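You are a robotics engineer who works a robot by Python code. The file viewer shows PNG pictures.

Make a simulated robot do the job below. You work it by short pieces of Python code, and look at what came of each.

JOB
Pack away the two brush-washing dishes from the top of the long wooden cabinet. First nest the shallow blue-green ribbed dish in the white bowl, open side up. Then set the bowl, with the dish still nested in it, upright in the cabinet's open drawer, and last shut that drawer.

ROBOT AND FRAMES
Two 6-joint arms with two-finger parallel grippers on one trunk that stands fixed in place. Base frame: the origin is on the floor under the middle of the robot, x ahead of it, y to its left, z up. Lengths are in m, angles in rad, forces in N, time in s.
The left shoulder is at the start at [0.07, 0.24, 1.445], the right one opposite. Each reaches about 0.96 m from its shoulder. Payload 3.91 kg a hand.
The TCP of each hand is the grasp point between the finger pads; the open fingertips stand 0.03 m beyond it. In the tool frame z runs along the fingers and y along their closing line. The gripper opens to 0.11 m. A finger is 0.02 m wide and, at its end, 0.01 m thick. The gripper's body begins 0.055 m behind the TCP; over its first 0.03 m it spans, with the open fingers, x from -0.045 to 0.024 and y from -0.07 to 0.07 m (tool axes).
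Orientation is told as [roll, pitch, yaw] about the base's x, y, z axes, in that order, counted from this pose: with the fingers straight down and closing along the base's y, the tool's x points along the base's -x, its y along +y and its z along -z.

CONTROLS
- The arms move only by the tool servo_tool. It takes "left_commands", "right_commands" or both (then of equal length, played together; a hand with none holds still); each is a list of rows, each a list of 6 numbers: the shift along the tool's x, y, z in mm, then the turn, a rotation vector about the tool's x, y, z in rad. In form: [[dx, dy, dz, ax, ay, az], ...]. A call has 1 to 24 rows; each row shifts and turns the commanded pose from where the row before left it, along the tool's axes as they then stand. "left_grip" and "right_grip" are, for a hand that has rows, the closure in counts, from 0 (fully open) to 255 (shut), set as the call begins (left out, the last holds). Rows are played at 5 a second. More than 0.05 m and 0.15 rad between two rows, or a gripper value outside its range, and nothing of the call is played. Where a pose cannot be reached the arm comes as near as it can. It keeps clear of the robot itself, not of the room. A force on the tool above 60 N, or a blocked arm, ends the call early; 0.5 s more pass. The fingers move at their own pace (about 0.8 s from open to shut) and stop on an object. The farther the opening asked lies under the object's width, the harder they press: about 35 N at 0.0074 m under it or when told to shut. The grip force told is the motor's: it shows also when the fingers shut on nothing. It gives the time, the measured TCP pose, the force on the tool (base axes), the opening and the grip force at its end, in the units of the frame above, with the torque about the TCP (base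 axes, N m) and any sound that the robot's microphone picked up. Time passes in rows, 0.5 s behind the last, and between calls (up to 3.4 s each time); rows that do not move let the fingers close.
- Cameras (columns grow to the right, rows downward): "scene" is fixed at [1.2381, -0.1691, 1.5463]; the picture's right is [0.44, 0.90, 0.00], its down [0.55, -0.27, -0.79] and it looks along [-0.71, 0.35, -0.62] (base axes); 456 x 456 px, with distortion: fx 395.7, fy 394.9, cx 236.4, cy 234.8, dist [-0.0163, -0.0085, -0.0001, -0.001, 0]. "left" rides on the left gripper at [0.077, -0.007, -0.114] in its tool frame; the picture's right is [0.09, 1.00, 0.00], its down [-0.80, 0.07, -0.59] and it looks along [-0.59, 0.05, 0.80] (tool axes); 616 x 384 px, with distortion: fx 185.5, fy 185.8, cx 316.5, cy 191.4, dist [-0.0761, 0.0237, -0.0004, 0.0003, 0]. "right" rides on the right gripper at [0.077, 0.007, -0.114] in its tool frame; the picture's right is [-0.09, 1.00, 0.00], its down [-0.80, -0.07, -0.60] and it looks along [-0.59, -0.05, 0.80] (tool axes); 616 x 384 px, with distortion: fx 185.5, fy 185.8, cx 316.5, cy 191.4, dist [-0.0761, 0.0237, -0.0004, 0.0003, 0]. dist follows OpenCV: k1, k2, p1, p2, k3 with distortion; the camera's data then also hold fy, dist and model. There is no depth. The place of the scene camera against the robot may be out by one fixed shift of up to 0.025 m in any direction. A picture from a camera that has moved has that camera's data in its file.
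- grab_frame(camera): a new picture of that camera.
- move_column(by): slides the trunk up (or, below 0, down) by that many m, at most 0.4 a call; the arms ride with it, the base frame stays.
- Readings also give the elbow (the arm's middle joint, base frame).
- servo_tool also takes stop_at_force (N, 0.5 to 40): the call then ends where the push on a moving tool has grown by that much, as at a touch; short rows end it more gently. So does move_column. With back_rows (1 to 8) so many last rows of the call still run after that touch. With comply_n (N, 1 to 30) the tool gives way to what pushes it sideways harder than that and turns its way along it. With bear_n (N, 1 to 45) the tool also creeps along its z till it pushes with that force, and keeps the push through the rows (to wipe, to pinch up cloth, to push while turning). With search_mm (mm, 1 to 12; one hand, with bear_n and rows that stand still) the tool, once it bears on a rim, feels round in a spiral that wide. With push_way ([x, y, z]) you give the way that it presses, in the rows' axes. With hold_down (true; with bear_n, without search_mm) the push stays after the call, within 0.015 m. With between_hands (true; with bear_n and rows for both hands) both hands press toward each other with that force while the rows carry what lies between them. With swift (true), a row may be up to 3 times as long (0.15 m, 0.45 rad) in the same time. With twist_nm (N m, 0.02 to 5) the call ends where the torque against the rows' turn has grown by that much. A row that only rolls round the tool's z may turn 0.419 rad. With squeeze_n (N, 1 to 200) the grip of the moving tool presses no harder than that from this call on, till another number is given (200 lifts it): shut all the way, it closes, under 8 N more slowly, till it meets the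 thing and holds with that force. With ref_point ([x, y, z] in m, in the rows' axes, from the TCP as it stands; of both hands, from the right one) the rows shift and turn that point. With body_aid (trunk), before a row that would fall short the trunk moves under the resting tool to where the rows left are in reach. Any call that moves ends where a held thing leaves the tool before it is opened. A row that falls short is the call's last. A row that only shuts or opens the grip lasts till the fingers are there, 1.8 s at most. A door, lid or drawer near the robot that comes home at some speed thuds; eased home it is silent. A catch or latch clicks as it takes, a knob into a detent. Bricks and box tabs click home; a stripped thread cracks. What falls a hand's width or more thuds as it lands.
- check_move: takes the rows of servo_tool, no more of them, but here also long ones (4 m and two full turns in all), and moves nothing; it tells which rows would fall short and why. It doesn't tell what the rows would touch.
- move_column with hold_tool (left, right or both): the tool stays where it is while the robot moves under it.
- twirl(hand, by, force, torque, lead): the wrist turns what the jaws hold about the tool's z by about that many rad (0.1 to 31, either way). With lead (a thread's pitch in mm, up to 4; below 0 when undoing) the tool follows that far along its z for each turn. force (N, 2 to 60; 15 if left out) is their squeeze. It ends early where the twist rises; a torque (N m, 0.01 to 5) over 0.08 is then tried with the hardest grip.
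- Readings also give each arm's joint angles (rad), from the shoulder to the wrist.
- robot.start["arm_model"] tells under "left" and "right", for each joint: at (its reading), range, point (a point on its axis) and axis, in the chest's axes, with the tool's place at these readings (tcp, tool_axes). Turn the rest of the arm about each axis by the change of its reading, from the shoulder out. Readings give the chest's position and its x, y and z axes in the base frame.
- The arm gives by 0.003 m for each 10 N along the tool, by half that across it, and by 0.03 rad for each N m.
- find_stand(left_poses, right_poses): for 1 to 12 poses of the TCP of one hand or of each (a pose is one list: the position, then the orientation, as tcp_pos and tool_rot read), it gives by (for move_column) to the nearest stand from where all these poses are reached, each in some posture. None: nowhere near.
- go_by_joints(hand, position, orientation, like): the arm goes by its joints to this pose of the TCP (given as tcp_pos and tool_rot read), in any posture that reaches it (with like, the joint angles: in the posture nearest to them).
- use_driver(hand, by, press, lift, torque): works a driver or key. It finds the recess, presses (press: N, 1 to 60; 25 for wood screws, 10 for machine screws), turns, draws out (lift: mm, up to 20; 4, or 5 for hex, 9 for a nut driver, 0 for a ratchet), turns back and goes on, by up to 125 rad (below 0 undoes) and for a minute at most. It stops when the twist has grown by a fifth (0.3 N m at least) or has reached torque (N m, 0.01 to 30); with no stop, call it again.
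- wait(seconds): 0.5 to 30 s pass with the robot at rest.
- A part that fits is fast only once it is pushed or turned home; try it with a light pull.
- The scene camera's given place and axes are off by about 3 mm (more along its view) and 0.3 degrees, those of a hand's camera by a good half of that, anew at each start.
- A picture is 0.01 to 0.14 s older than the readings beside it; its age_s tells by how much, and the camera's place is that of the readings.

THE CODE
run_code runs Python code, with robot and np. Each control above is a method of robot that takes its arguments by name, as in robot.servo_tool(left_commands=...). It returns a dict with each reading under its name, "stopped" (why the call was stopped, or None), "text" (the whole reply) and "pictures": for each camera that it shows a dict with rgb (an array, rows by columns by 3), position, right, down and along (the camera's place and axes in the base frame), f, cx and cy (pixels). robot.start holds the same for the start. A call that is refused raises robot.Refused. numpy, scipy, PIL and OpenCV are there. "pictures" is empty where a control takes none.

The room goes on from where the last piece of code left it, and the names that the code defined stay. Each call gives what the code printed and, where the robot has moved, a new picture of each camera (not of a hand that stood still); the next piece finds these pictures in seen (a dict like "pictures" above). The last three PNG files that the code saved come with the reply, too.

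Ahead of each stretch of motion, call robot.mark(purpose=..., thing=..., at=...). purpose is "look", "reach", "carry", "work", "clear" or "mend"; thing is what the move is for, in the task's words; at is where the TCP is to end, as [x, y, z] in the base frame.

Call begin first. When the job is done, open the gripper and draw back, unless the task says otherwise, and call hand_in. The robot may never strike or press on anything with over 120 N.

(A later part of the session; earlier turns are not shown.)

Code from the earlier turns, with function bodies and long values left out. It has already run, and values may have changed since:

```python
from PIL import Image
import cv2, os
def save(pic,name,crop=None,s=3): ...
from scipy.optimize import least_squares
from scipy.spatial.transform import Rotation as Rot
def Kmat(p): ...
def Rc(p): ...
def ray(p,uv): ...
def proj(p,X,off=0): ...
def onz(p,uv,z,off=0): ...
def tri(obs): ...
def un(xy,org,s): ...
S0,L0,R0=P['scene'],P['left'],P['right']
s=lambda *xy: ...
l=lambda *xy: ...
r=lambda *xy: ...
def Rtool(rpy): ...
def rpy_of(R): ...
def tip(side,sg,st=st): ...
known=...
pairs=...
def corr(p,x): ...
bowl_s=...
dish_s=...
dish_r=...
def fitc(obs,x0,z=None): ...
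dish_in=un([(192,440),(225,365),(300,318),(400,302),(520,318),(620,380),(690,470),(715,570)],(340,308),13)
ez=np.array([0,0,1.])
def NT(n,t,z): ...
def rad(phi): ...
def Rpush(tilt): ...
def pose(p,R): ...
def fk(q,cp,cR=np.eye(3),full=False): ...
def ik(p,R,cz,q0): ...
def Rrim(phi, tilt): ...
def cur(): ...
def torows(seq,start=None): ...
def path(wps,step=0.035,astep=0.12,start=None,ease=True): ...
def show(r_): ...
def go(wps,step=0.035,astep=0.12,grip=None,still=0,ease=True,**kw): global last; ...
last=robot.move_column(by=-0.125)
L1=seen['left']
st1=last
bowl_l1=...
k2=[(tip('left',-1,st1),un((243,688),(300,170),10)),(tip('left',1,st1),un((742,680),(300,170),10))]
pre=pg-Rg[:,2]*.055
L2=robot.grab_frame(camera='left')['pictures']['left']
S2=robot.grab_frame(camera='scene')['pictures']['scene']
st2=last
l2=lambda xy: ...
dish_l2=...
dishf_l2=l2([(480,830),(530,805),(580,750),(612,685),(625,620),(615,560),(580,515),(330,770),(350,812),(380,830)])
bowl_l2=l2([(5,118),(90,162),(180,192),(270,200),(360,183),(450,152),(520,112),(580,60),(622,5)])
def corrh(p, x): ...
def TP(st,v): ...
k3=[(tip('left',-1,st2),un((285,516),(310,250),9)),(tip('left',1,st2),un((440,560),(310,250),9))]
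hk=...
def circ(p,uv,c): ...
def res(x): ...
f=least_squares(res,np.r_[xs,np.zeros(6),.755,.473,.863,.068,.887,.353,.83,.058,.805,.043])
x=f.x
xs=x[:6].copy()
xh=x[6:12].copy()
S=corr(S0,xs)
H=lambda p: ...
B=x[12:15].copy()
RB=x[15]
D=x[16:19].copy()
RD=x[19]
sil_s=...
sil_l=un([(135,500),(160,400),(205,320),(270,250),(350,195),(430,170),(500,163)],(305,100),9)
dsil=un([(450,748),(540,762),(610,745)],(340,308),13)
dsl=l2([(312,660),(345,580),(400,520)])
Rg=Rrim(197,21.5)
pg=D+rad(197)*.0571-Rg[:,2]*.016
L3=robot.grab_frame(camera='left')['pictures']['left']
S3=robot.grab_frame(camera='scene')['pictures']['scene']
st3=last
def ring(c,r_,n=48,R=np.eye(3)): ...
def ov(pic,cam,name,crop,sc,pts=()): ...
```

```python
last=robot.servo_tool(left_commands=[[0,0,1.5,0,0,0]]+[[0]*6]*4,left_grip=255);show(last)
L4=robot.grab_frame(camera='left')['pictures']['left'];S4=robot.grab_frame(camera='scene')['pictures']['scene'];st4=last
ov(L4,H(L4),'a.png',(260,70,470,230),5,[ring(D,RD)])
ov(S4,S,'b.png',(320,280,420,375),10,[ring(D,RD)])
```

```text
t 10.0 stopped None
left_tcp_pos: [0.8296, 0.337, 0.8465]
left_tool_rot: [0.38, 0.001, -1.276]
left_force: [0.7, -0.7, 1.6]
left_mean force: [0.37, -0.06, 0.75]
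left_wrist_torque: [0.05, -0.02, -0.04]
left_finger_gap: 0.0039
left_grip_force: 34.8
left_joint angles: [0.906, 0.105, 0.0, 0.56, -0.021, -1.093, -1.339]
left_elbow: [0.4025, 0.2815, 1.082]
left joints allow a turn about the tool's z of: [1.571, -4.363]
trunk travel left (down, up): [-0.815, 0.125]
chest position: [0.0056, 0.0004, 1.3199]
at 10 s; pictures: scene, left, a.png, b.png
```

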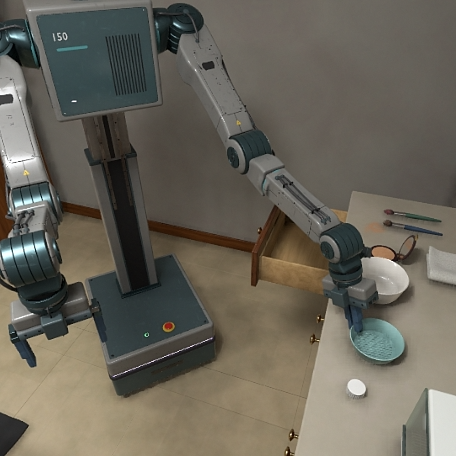

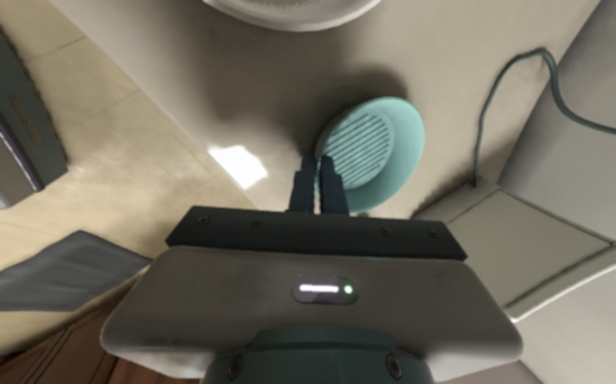

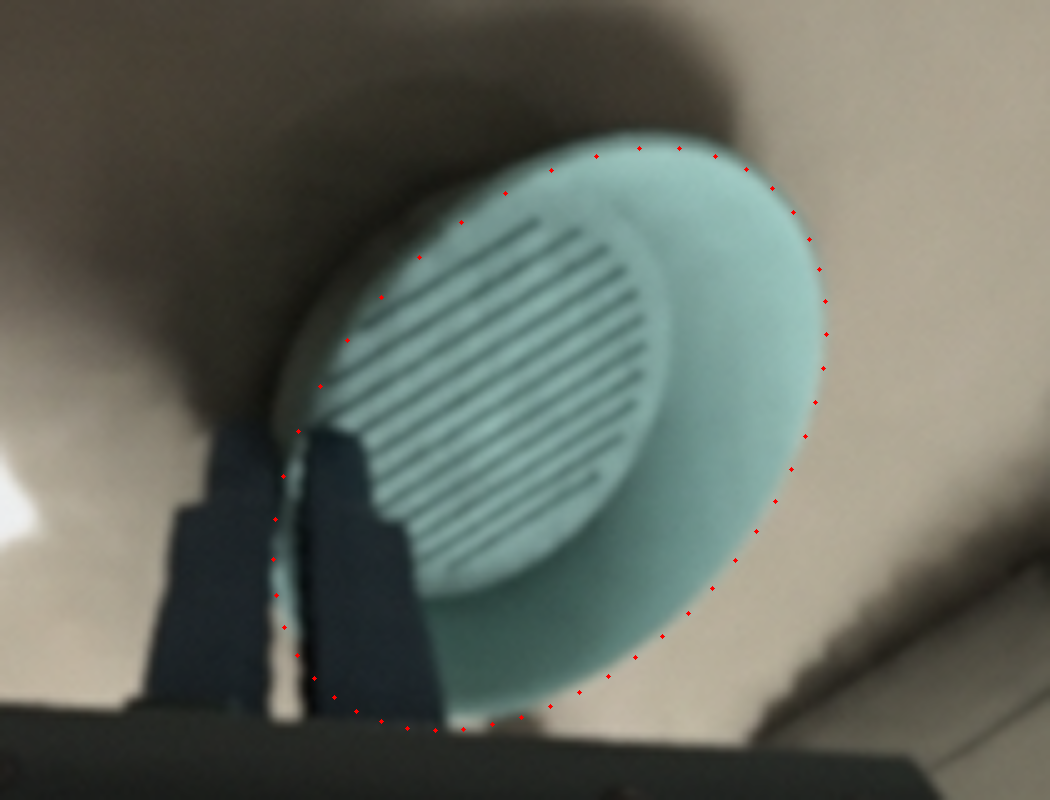

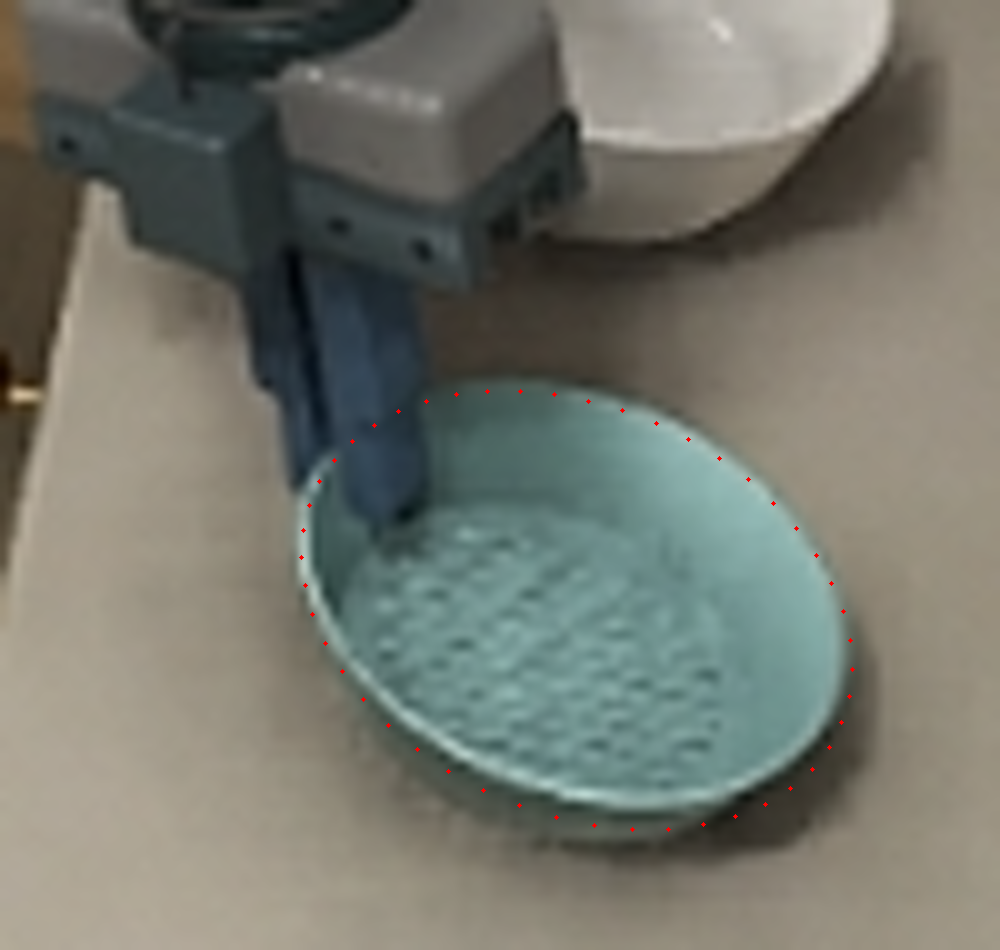

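```python
def meas(): return np.array(last['left_tcp_pos']),Rtool(last['left_tool_rot'])
est=[(meas()[0]+np.array(st3['left_tcp_pos'])+Rg[:,2]*.0015)/2,meas()[1]]
def cur(): return est[0].copy(),est[1].copy()
def go(wps,step=0.035,astep=0.12,grip=None,still=0,pre=0,ease=True,**kw):
    global last
    rows=[[0.]*6]*pre+torows(path(wps,step,astep,ease=ease))+[[0.]*6]*still
    assert len(rows)<=24,len(rows)
    ck=robot.check_move(left_commands=rows)['text']
    assert 'every row is in reach' in ck,ck
    if grip is not None: kw['left_grip']=grip
    last=robot.servo_tool(left_commands=rows,**kw);show(last)
    p,R=meas();e=p-wps[-1][0];w=Rot.from_matrix(R@wps[-1][1].T).as_rotvec()
    print('rows',len(rows),'err',e,w)
    g=1 if (last['stopped'] or np.linalg.norm(e)>.006) else .4
    est[0]=wps[-1][0]+g*e;est[1]=Rot.from_rotvec(g*w).as_matrix()@wps[-1][1]
    return last
def snap():
    return robot.grab_frame(camera='left')['pictures']['left'],robot.grab_frame(camera='scene')['pictures']['scene']
robot.mark(purpose='carry',thing='blue-green ribbed dish',at=[0.709,0.435,0.888])
p,R=cur()
go([(p+[-.003,.003,.035],Rrim(199,21)),(p+[-.022,.012,.083],Rrim(205,19))],step=.025)
L5,S5=snap();st5=last;e5=cur()
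ov(L5,H(L5),'a.png',(260,70,470,230),5)
ov(S5,S,'b.png',(330,250,430,345),10)
```

```text
t 11.6 stopped None
left_tcp_pos: [0.8073, 0.3482, 0.9301]
left_tool_rot: [0.326, -0.004, -1.135]
left_force: [1.1, -0.1, -0.8]
left_wrist_torque: [-0.03, 0.02, -0.02]
left_finger_gap: 0.0036
left_grip_force: 34.5
left_joint angles: [0.855, 0.127, 0.0, 0.892, -0.023, -1.44, -1.218]
left_elbow: [0.388, 0.2906, 1.0695]
left joints allow a turn about the tool's z of: [1.745, -4.189]
trunk travel left (down, up): [-0.815, 0.125]
chest position: [0.006, 0.0008, 1.3199]
rows 5 err [-0.0009  0.0004  0.0004] [-0.006   0.0034 -0.0005]
at 12 s; pictures: scene, left, a.png, b.png
```

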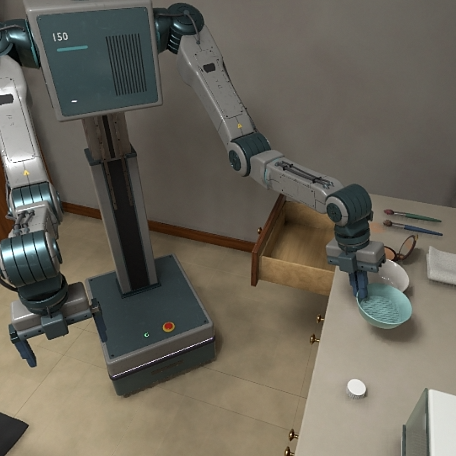

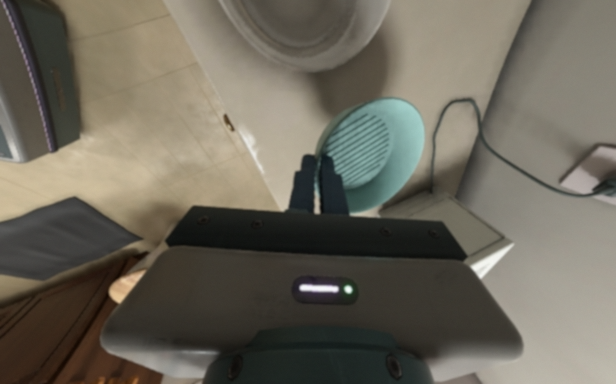

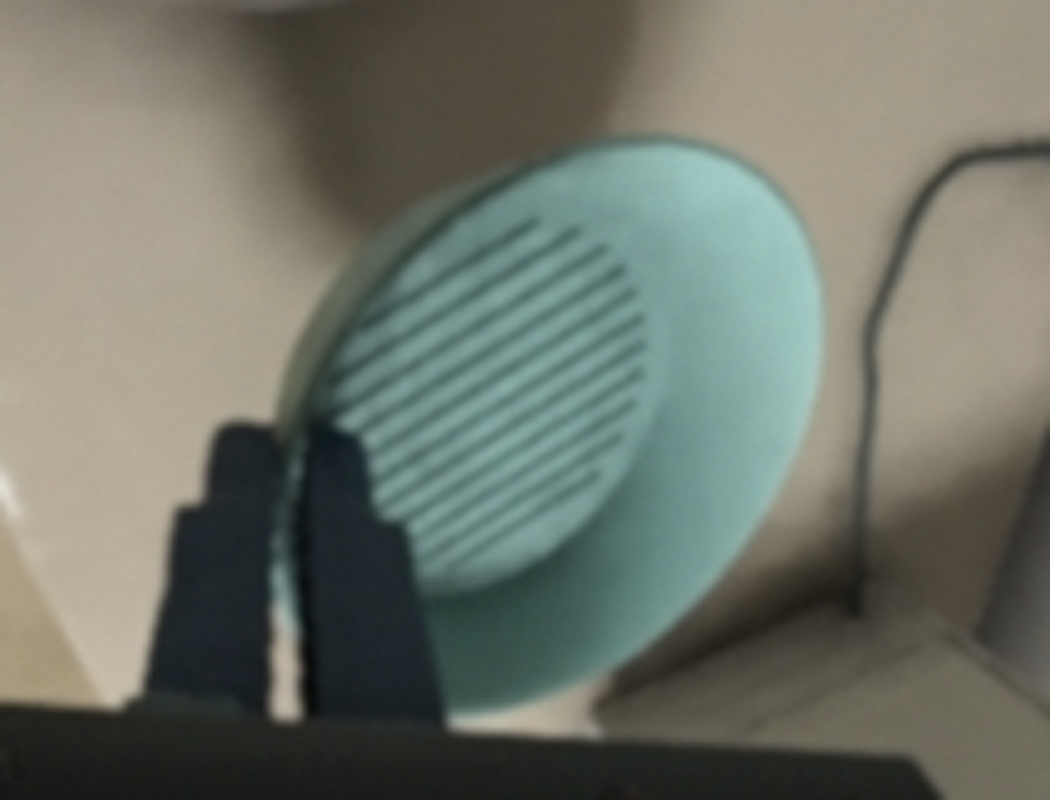

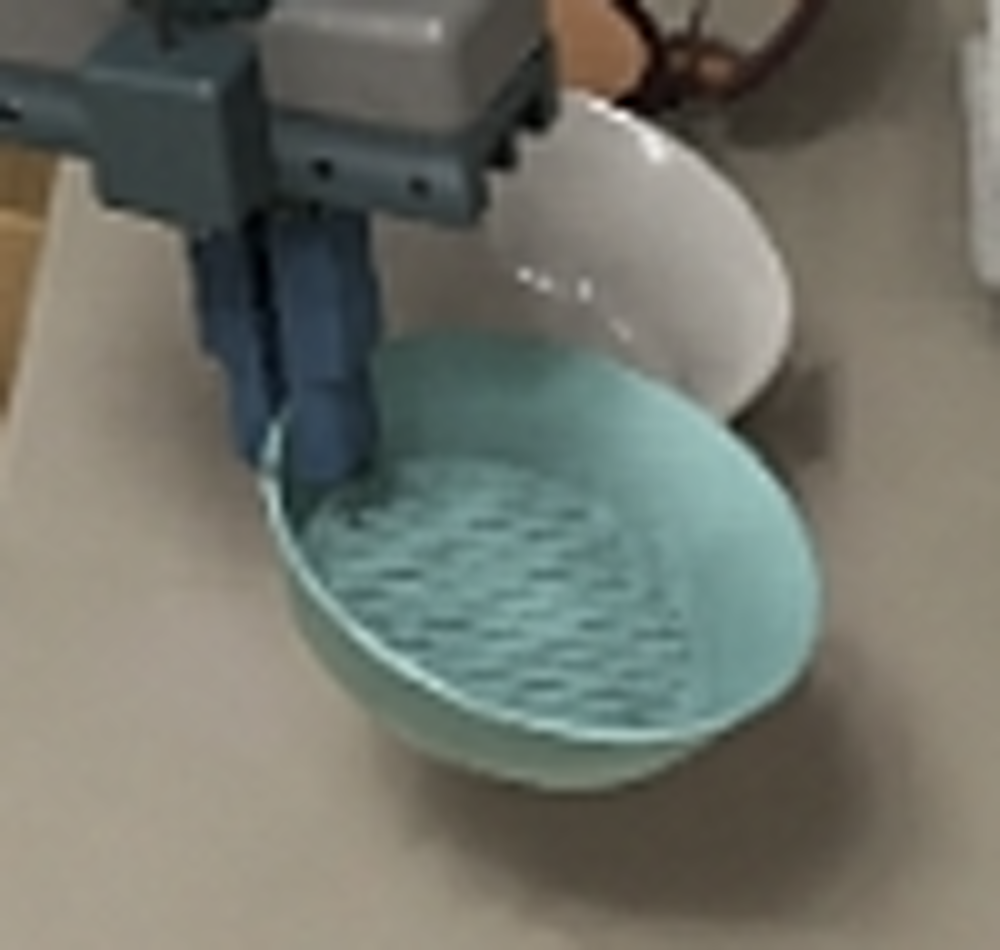

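```python
d5l=un([(315,385),(355,315),(415,245),(485,187),(560,148),(640,131),(710,141),(770,177),(810,238),(825,320),(815,410),(785,500),(735,580),(670,645),(590,692),(510,714),(450,715),(275,560),(282,610)],(260,70),5)
d5s=un([(262,470),(272,420),(390,342),(460,329),(550,337),(640,369),(720,420),(785,490),(818,560),(818,630),(790,685),(730,728),(640,746),(540,736),(440,695),(360,640),(295,560)],(330,250),10)
def circ3(p,uv,c,nrm,r_):
    d=ray(p,uv);t=((c-p['position'])@nrm)/(d@nrm);X=p['position']+d*t[:,None]
    return np.linalg.norm(X-c,axis=1)-r_
def nrmof(x): n=np.array([x[0],x[1],1.]);return n/np.linalg.norm(n)
def fit3(obs,c0,r0,w=1):
    f=least_squares(lambda x:np.r_[np.concatenate([circ3(p,uv,x[:3],nrmof(x[3:5]),x[5]) for p,uv in obs]),(x[5]-r0)*w],np.r_[c0,0,0,r0])
    return f.x[:3],nrmof(f.x[3:5]),f.x[5],np.sqrt(np.mean(f.fun**2))
c,nr,r_,e=fit3([(S,d5s),(H(L5),d5l)],[.86,.375,.915],.0578);print(c,nr,r_,e)
p,R=cur();cT=R.T@(c-p);nT=R.T@nr;print(cT,nT,np.degrees(np.arctan2(nT[1],nT[2])),np.degrees(np.arcsin(nT[0])))
print(L5['position'],p+R@[.077,-.007,-.114])
ov(L5,H(L5),'a.png',(200,0,420,110),5,[ring(B,RB)])
```

```text
[0.8607 0.3738 0.9134] [0.0196 0.0277 0.9994] 0.05795297467895125 0.0012340701013906698
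[0.0012 0.0504 0.0346] [ 0.0152  0.3511 -0.9362] 159.440750374525 0.8723227827923263
[0.7349 0.3994 1.036 ] [0.7358 0.3995 1.0353]
at 12 s; pictures: a.png
```

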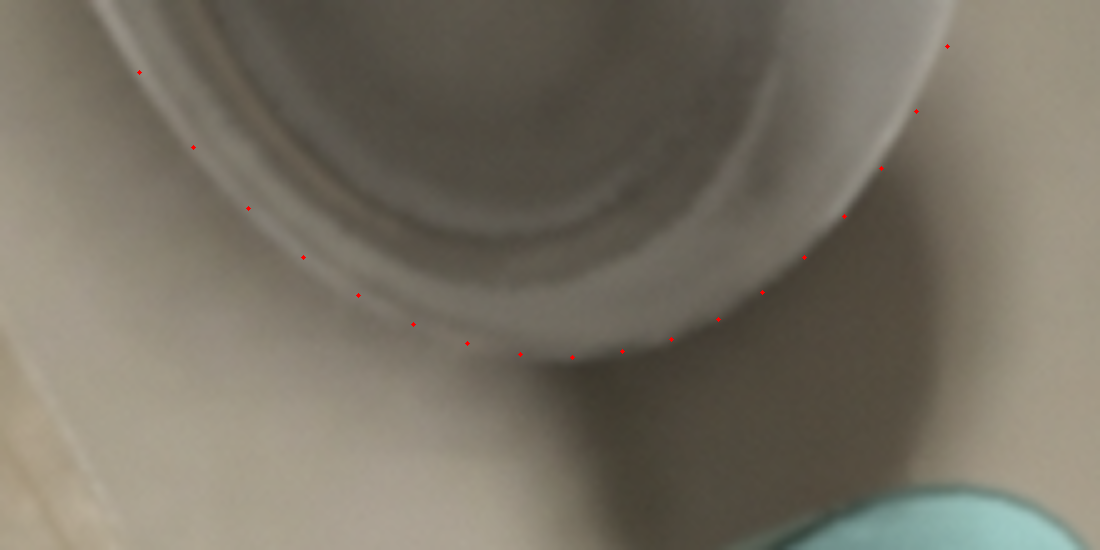

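```python
cT=np.array([.001,.051,.0346])
def dishpose(c,phi,tilt): R=Rrim(phi,tilt);return (np.array(c)-R@cT,R)
ph=222;e_=rad(ph)
Bc=np.r_[B[:2],0]-e_*.0025
fin=dishpose(Bc+ez*.865,ph,14.5);print(fin[0])
robot.mark(purpose='carry',thing='blue-green ribbed dish',at=[float(v) for v in fin[0]])
go([dishpose([.80,.432,.916],214,17),dishpose(Bc+[.004,-.004,.910],221,15),dishpose(Bc+ez*.882,ph,14.5)],step=.025)
L6,S6=snap();st6=last
p,R=cur()
ov(L6,H(L6),'a.png',(260,70,470,230),5,[ring(B,RB)])
ov(S6,S,'b.png',(330,225,425,315),11,[ring(B,RB)])
```

```text
[0.7155 0.436  0.8857]
t 13.8 stopped None
left_tcp_pos: [0.7139, 0.4359, 0.9018]
left_tool_rot: [0.254, -0.002, -0.833]
left_force: [0.5, 0.4, -1.2]
left_wrist_torque: [-0.02, 0.04, -0.01]
left_finger_gap: 0.0036
left_grip_force: 34.8
left_joint angles: [0.649, 0.29, 0.0, 1.157, 0.093, -1.607, -0.972]
left_elbow: [0.3261, 0.3575, 1.0213]
left joints allow a turn about the tool's z of: [1.92, -3.84]
trunk travel left (down, up): [-0.815, 0.125]
chest position: [0.0056, 0.0011, 1.3199]
rows 8 err [-0.0016 -0.0001 -0.0009] [-0.0009 -0.002   0.0048]
at 14 s; pictures: scene, left, a.png, b.png
```

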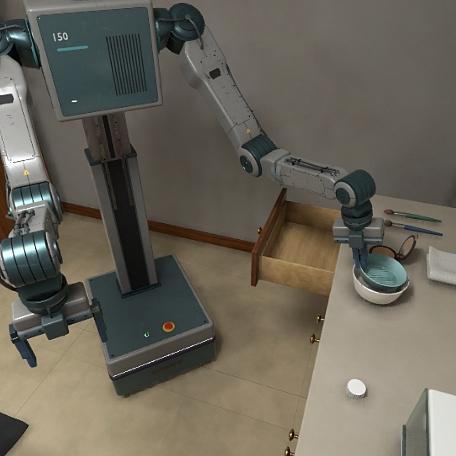

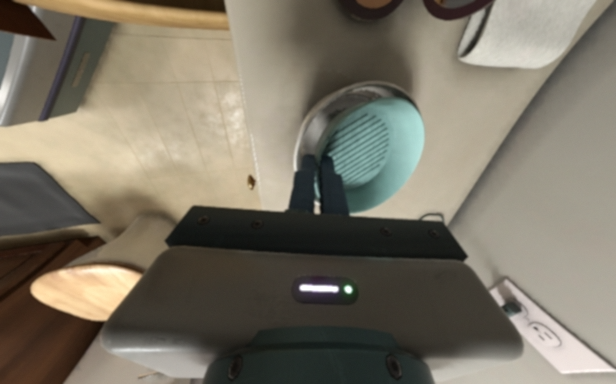

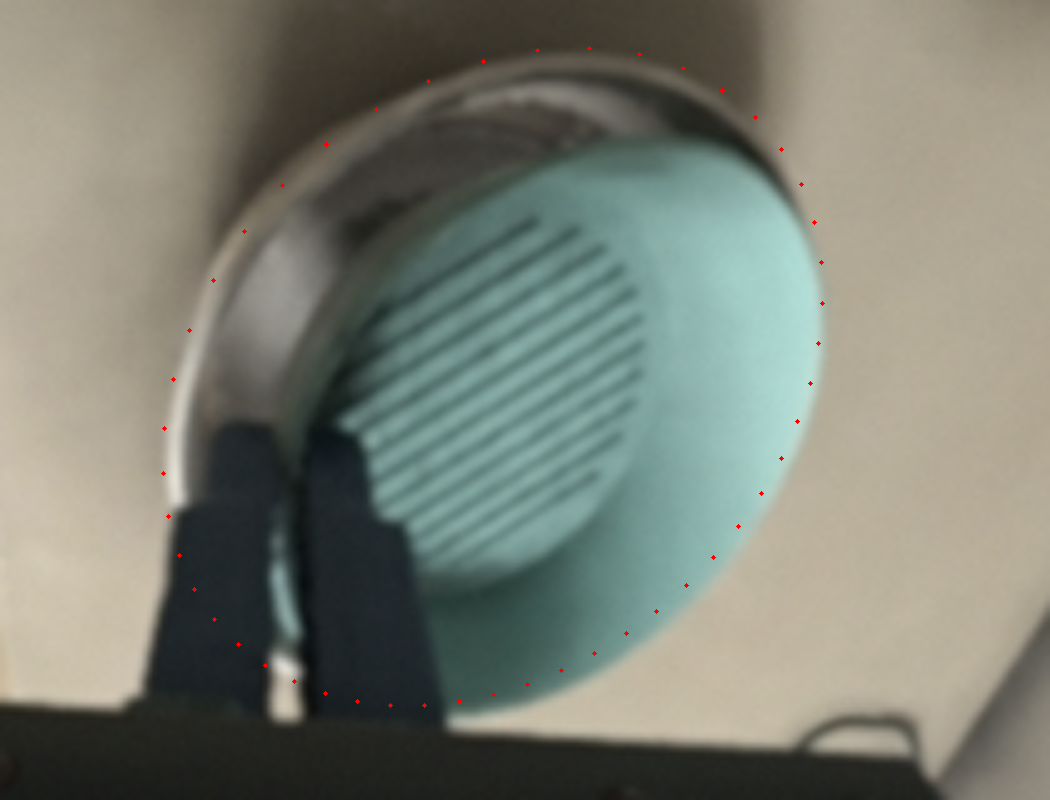

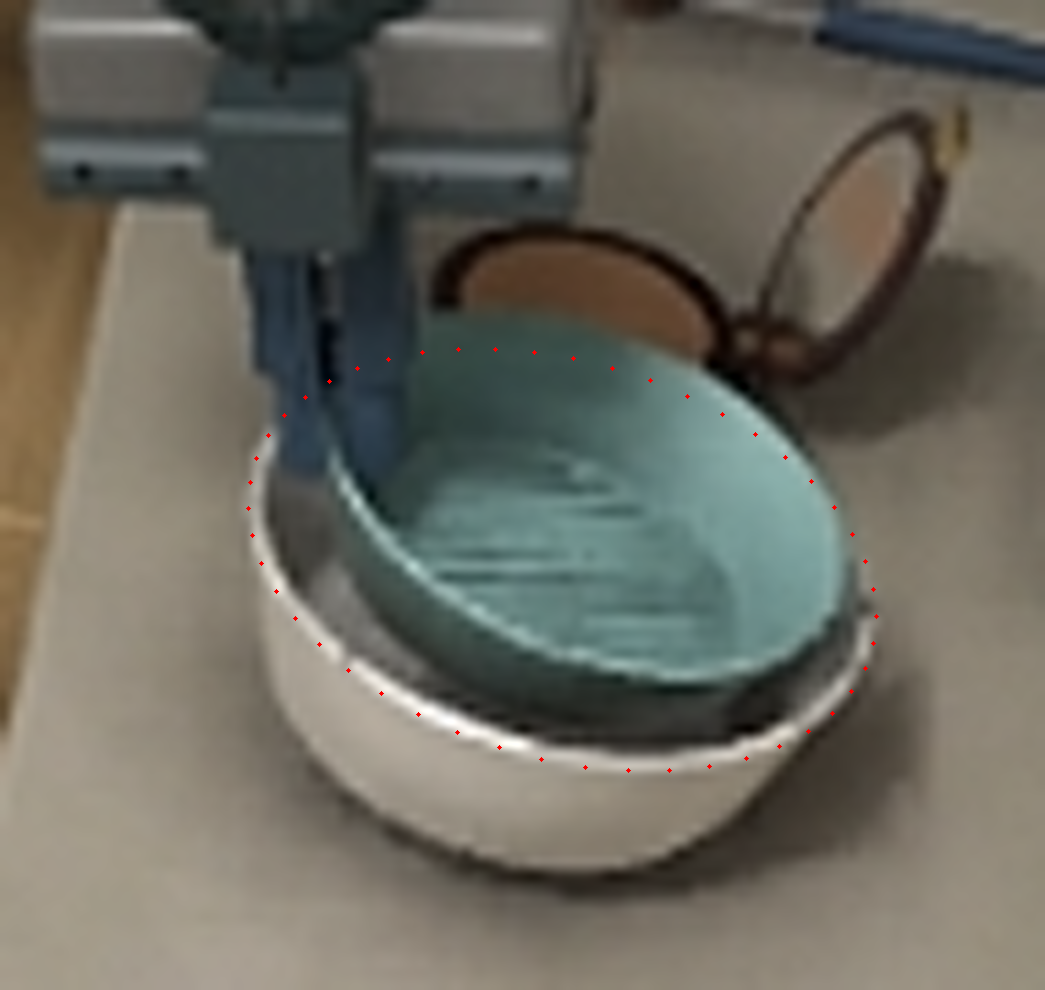

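```python
Bc=np.r_[B[:2],0]-e_*.0035
fin=dishpose(Bc+ez*.863,ph,14.5)
go([fin],step=.005,ease=False,stop_at_force=3.0)
L7,S7=snap();st7=last
ov(L7,H(L7),'a.png',(260,60,470,230),5,[ring(B,RB)])
ov(S7,S,'b.png',(330,225,425,315),11,[ring(B,RB)])
```

```text
t 15.5 stopped stopped in row 4 (left hand): the force on the tool changed by as much as was asked; the commanded pose now lies on the row's line, as far along as the tool got
left_tcp_pos: [0.7154, 0.4376, 0.8855]
left_tool_rot: [0.254, -0.002, -0.833]
left_force: [1.0, 0.8, 0.1]
left_wrist_torque: [-0.01, 0.0, -0.03]
left_finger_gap: 0.0036
left_grip_force: 35.1
left_joint angles: [0.644, 0.286, 0.0, 1.121, 0.089, -1.566, -0.974]
left_elbow: [0.3218, 0.3575, 1.0172]
left joints allow a turn about the tool's z of: [1.92, -3.84]
trunk travel left (down, up): [-0.815, 0.125]
chest position: [0.0061, 0.0009, 1.3204]
stopped in row 4 (left hand): the force on the tool changed by as much as was asked; the commanded pose now lies on the row's line, as far along as the tool got
rows 4 err [-0.0009  0.0009  0.0018] [-0.0009 -0.002   0.0048]
at 15 s; pictures: scene, left, a.png, b.png
```

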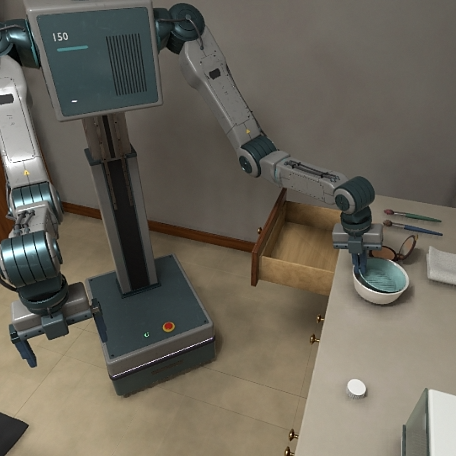

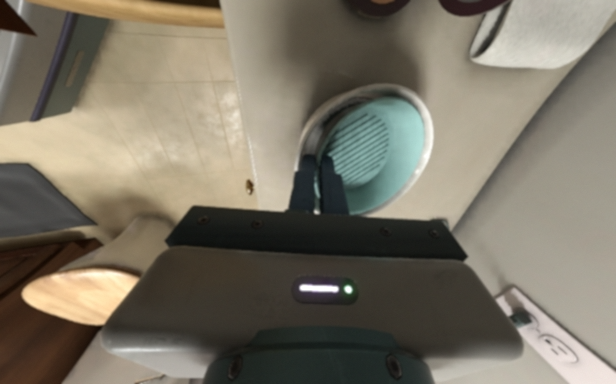

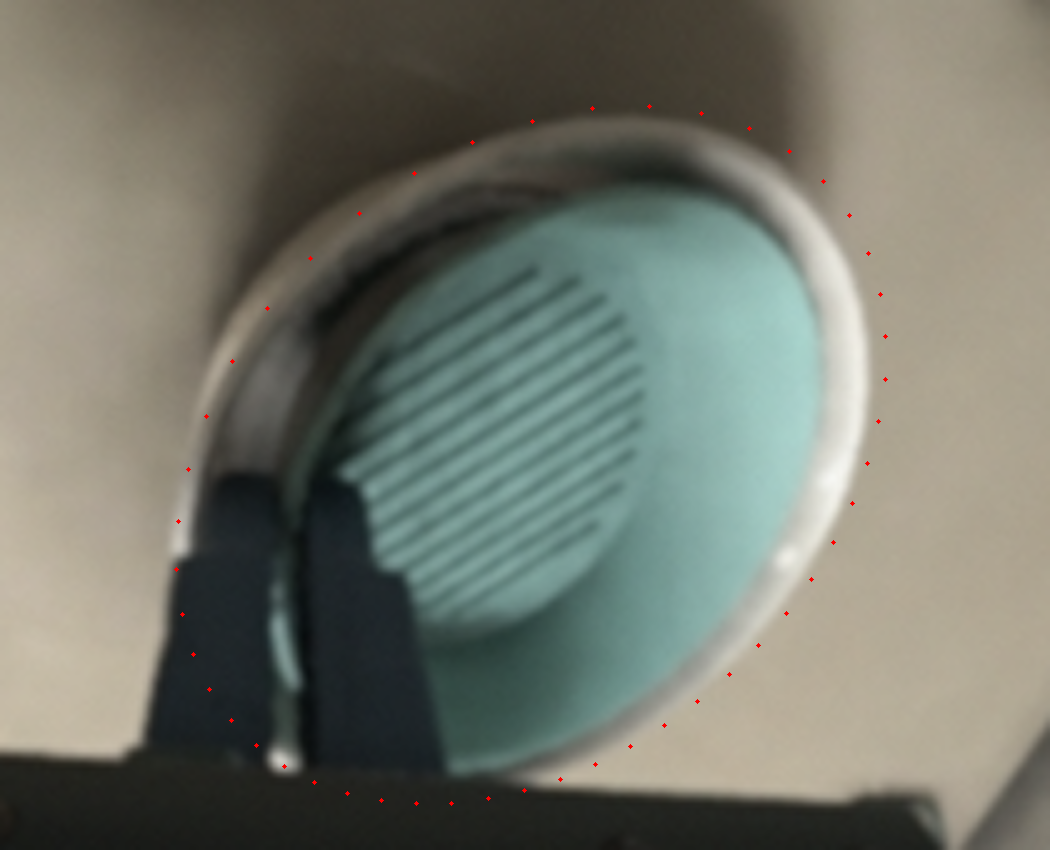

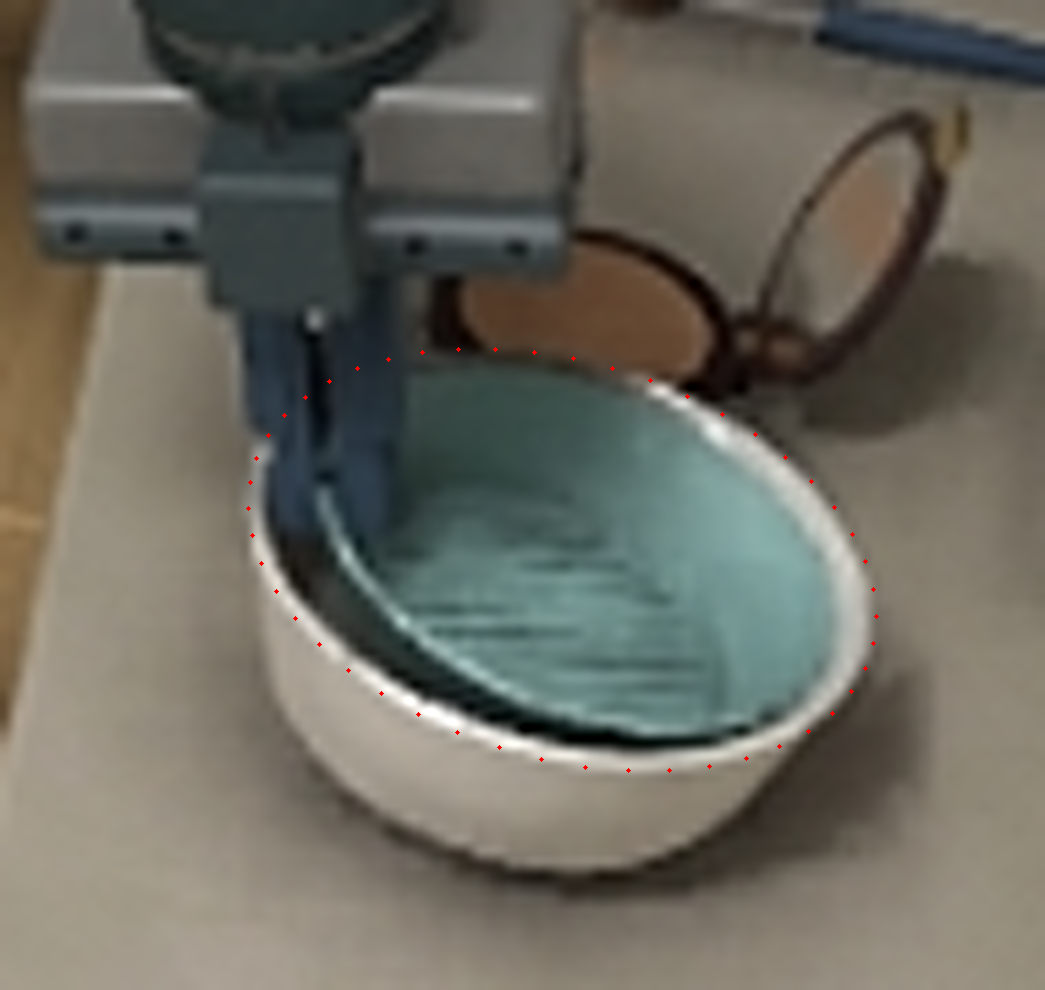

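```python
p,R=cur()
t_=p+R@[0,.002,-.001]
robot.mark(purpose='clear',thing='blue-green ribbed dish',at=[float(v) for v in t_])
go([(t_,R)],step=.0012,ease=False,grip=232,still=3)
L8,S8=snap();st8=last
ov(L8,H(L8),'a.png',(260,60,470,230),5,[ring(B,RB)])
ov(S8,S,'b.png',(330,225,425,315),11,[ring(B,RB)])
```

```text
t 16.5 stopped None
left_tcp_pos: [0.7155, 0.4381, 0.887]
left_tool_rot: [0.252, -0.002, -0.835]
left_force: [-0.2, -1.2, 0.4]
left_mean force: [-0.4, -0.5, -0.82]
left_wrist_torque: [-0.02, 0.04, -0.01]
left_finger_gap: 0.01
left_grip_force: 0.4
left_joint angles: [0.648, 0.286, 0.0, 1.117, 0.091, -1.567, -0.974]
left_elbow: [0.3237, 0.3568, 1.0171]
left joints allow a turn about the tool's z of: [1.92, -3.84]
trunk travel left (down, up): [-0.815, 0.125]
chest position: [0.0057, 0.0007, 1.3204]
rows 5 err [-0.0011 -0.0006  0.    ] [-0.0013  0.0015 -0.002 ]
at 17 s; pictures: scene, left, a.png, b.png
```

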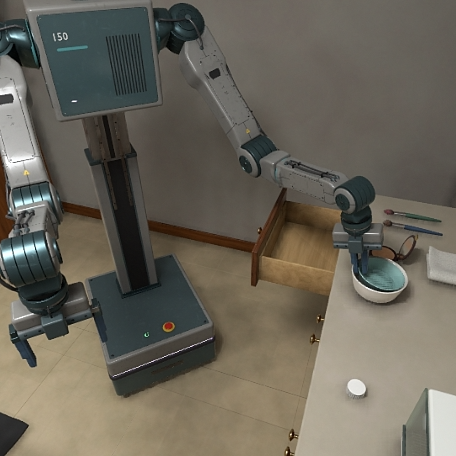

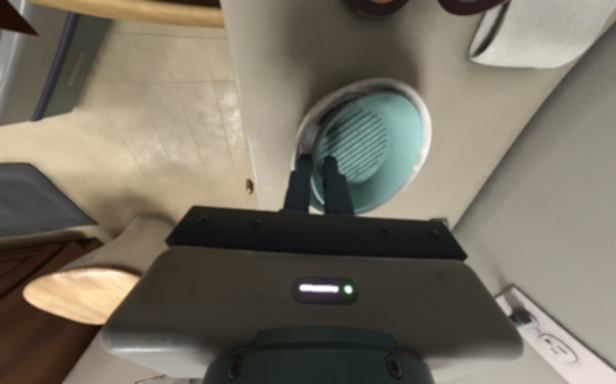

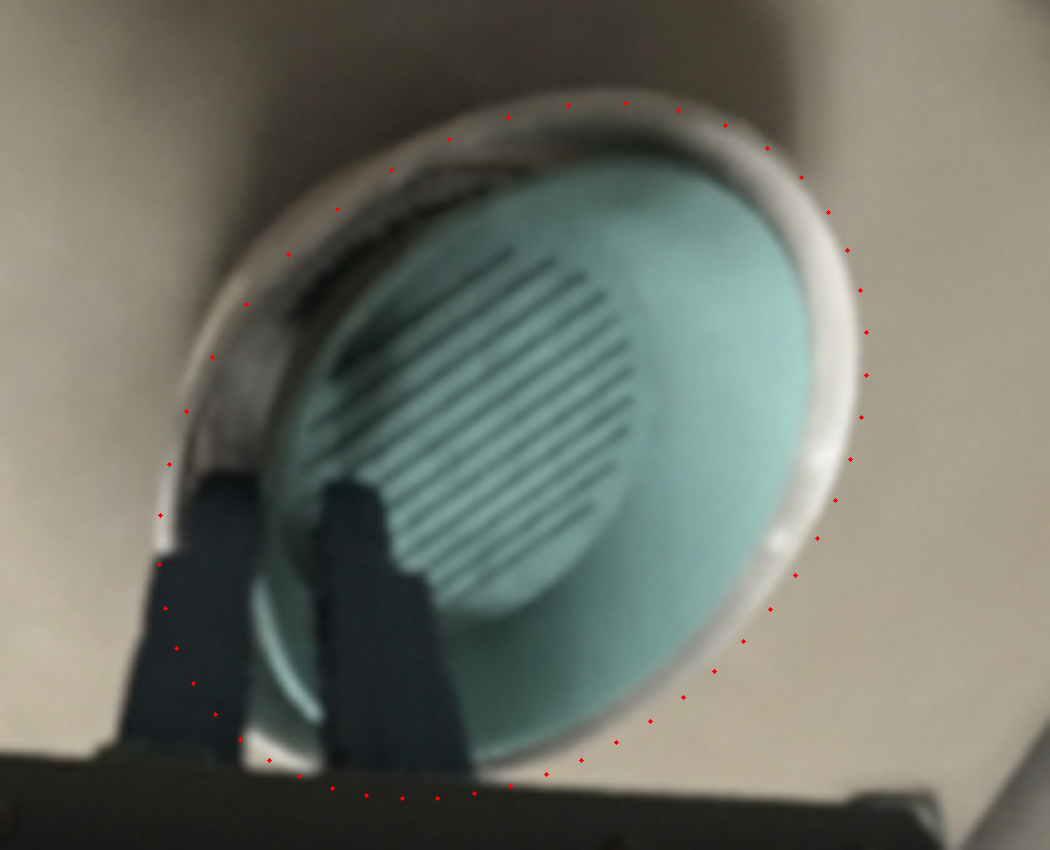

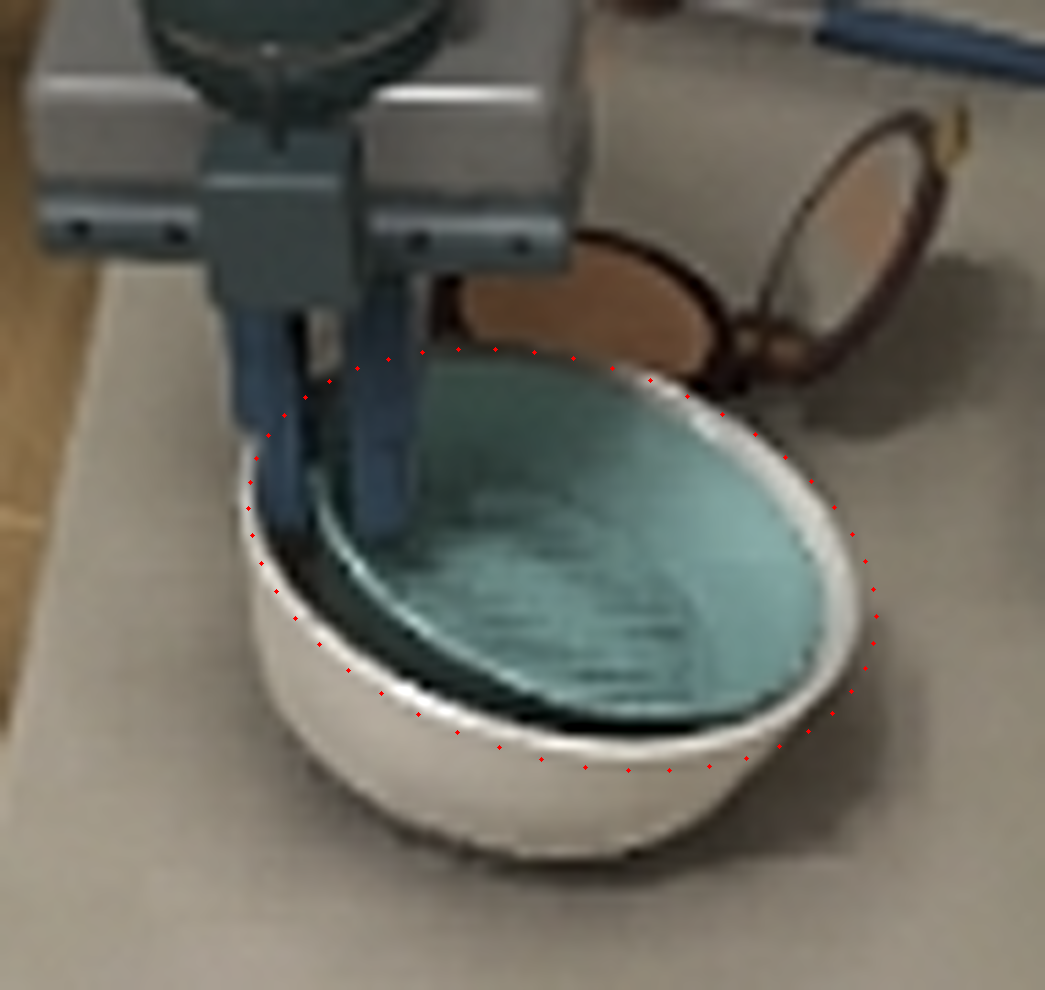

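```python
p,R=cur()
t_=p+R@[0,-.001,-.021]
robot.mark(purpose='clear',thing='blue-green ribbed dish',at=[float(v) for v in t_])
go([(t_,R)],step=.005,still=1)
L9,S9=snap();st9=last
ov(L9,H(L9),'a.png',(260,60,470,230),5,[ring(B,RB)])
ov(S9,S,'b.png',(330,225,425,315),11,[ring(B,RB)])
```

```text
t 18.1 stopped None
left_tcp_pos: [0.7116, 0.4346, 0.9061]
left_tool_rot: [0.252, -0.002, -0.833]
left_force: [-0.1, -0.2, -0.3]
left_wrist_torque: [0.04, 0.02, -0.01]
left_finger_gap: 0.01
left_grip_force: 2.0
left_joint angles: [0.646, 0.29, 0.0, 1.18, 0.094, -1.627, -0.969]
left_elbow: [0.3227, 0.3571, 1.0181]
left joints allow a turn about the tool's z of: [1.92, -3.84]
trunk travel left (down, up): [-0.815, 0.125]
chest position: [0.0057, 0.0008, 1.3204]
rows 7 err [ 0.0001  0.0003 -0.001 ] [-0.0008  0.0009  0.0008]
at 18 s; pictures: scene, left, a.png, b.png
```

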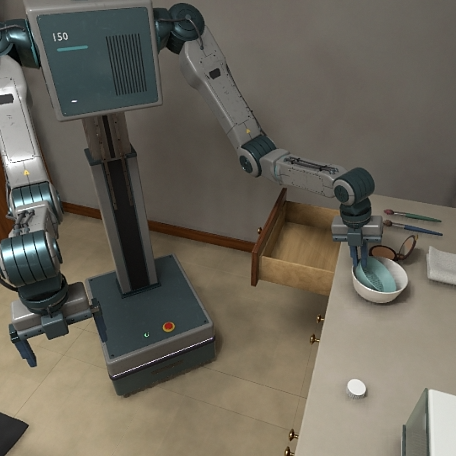

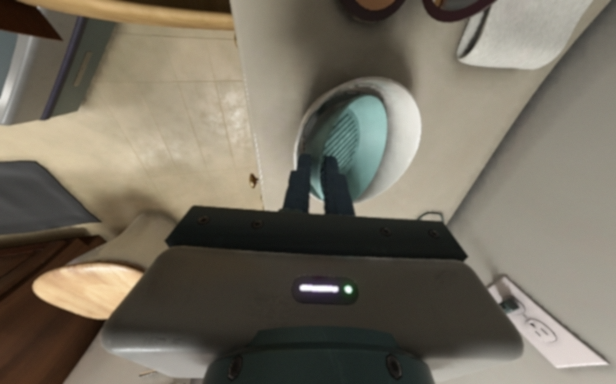

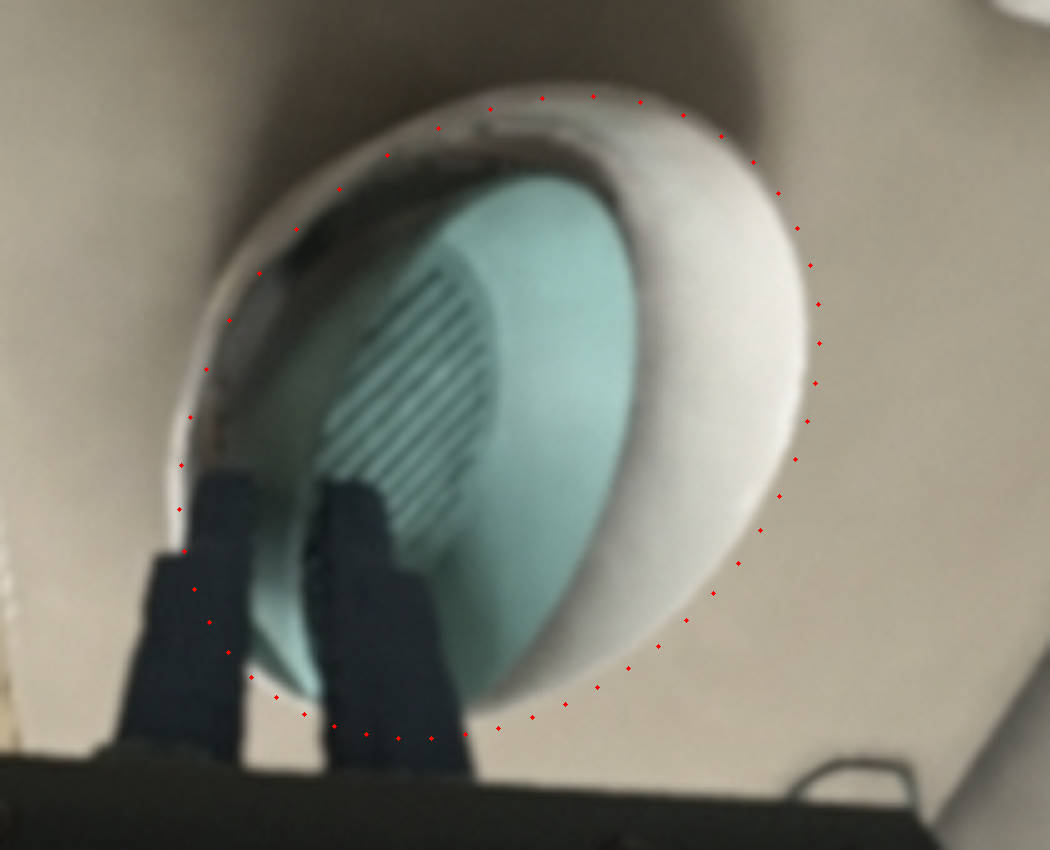

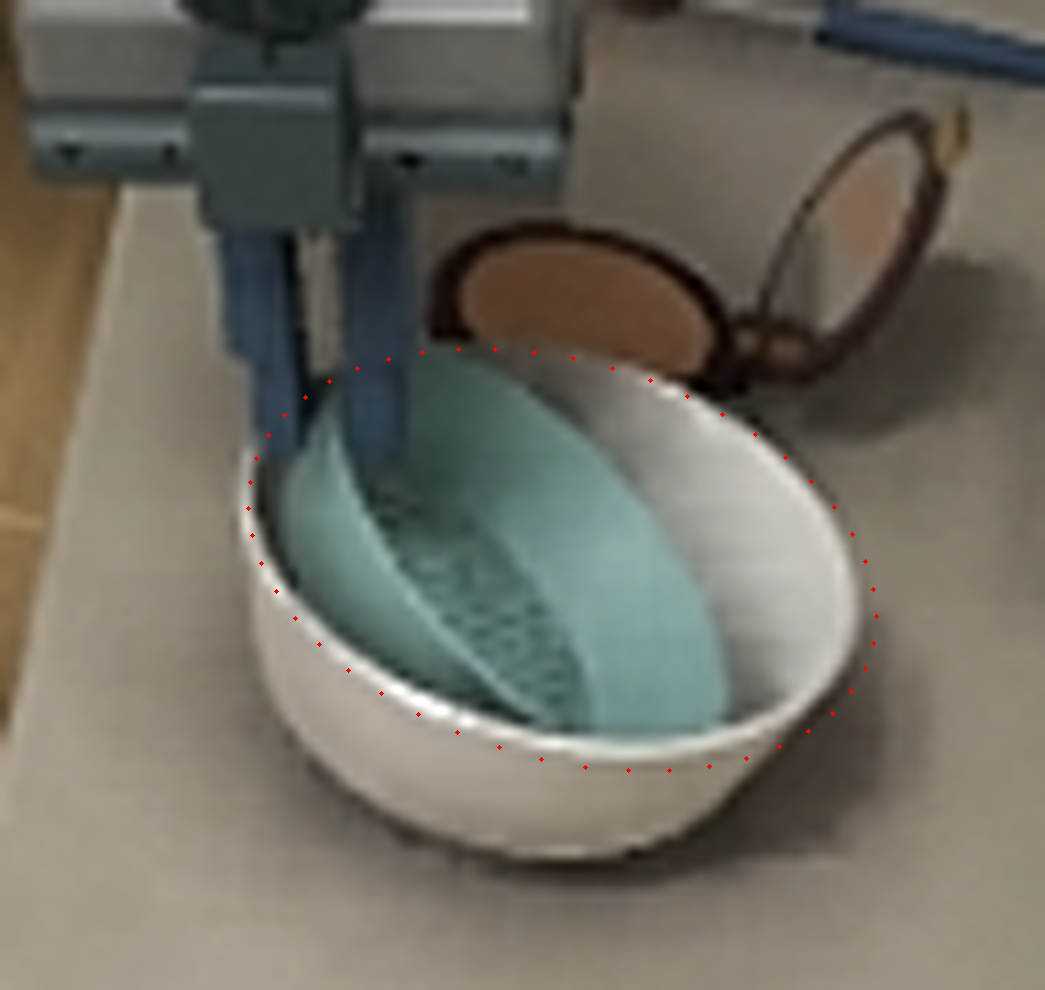

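```python
lc=lambda xy: un(xy,(260,60),5); sc=lambda xy: un(xy,(330,225),11)
b9l=lc([(167,480),(178,385),(212,295),(265,220),(340,158),(430,110),(520,85),(600,83),(690,110),(755,165),(797,250),(809,350),(795,450),(755,540),(690,610),(600,672),(500,712)])
b9s=sc([(240,490),(250,555),(300,635),(380,695),(480,738),(590,760),(690,757),(780,725),(840,672),(862,605),(845,535),(790,462),(720,410),(640,372)])
bb,e=fitc([(S,b9s),(H(L9),b9l)],[.75,.48,.86,.07]);print(bb,e)
print(fitc([(S,b9s)],[.75,.48,.86,.07],B[2]),fitc([(S,bowl_s)],[.75,.48,.86,.07],B[2]))
d9l=lc([(302,560),(308,490),(330,410),(380,315),(430,240),(490,188),(545,175),(595,198),(627,255),(637,340),(625,450),(595,545),(550,630),(490,695),(300,640)])
d9s=sc([(330,420),(345,475),(385,555),(450,640),(520,712),(720,720),(725,660),(690,570),(630,480),(560,405),(480,358),(420,348)])
f=least_squares(lambda x:np.r_[np.concatenate([circ3(p_,uv,x[:3],nrmof(x[3:5]),x[5]) for p_,uv in [(S,d9s),(H(L9),d9l)]]),(x[5]-.0575)],np.r_[.75,.475,.85,.5,.45,.0575])
print(f.x,np.degrees(np.arccos(nrmof(f.x[3:5])[2])),np.sqrt(np.mean(f.fun**2)))
c=f.x[:3];nr=nrmof(f.x[3:5]);u=ez-nr*nr[2];u/=np.linalg.norm(u)
for nm,X in dict(nearrim=c+u*.0575,farrim=c-u*.0575,nearbot=c+u*.045-nr*.033,farbot=c-u*.045-nr*.033,otip=TP(st9,[0,-.015,.03]),itip=TP(st9,[0,.005,.03])).items():
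    print(nm,X,'r',round((X-bb[:3])@e_,4))
```

```text
[0.7526 0.4734 0.8623 0.0686] 0.0011230651270122331
(array([0.7524, 0.4732, 0.8622, 0.0687]), np.float64(0.0006480475000095054)) (array([0.756 , 0.4734, 0.8622, 0.0685]), np.float64(0.0004973169659968834))
[0.7541 0.4684 0.8634 0.3663 0.4701 0.0576] 30.795056312597843 0.0013041516338422575
nearrim [0.7237 0.4295 0.8929] r 0.0509
farrim [0.7845 0.5074 0.834 ] r -0.0464
nearbot [0.7199 0.4246 0.8581] r 0.0569
farbot [0.7675 0.4856 0.812 ] r -0.0192
otip [0.7064 0.4298 0.8733] r 0.0635
itip [0.7208 0.4428 0.8783] r 0.0441
at 18 s; pictures: none, as the robot has not moved
```

```python
B=bb[:3].copy()
p,R=cur()
t_=p-ez*.006
robot.mark(purpose='mend',thing='blue-green ribbed dish',at=[float(v) for v in t_])
go([(t_,R)],step=.007,ease=False,grip=186,still=3)
L10,S10=snap();st10=last
ov(L10,H(L10),'a.png',(260,60,470,230),5,[ring(B,RB)])
ov(S10,S,'b.png',(330,225,425,315),11,[ring(B,RB)])
```

```text
t 19.0 stopped None
left_tcp_pos: [0.7107, 0.4326, 0.901]
left_tool_rot: [0.252, -0.002, -0.833]
left_force: [-0.2, 0.3, -0.5]
left_mean force: [0.02, 0.02, -0.09]
left_wrist_torque: [0.05, 0.0, 0.02]
left_finger_gap: 0.03
left_grip_force: 0.0
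left_joint angles: [0.641, 0.288, 0.0, 1.171, 0.093, -1.616, -0.969]
left_elbow: [0.3219, 0.3567, 1.0166]
left joints allow a turn about the tool's z of: [1.92, -3.84]
trunk travel left (down, up): [-0.815, 0.125]
chest position: [0.0057, 0.0007, 1.3204]
rows 4 err [-0.0009 -0.0018  0.0003] [-0.0005  0.0005  0.0005]
at 19 s; pictures: scene, left, a.png, b.png
```

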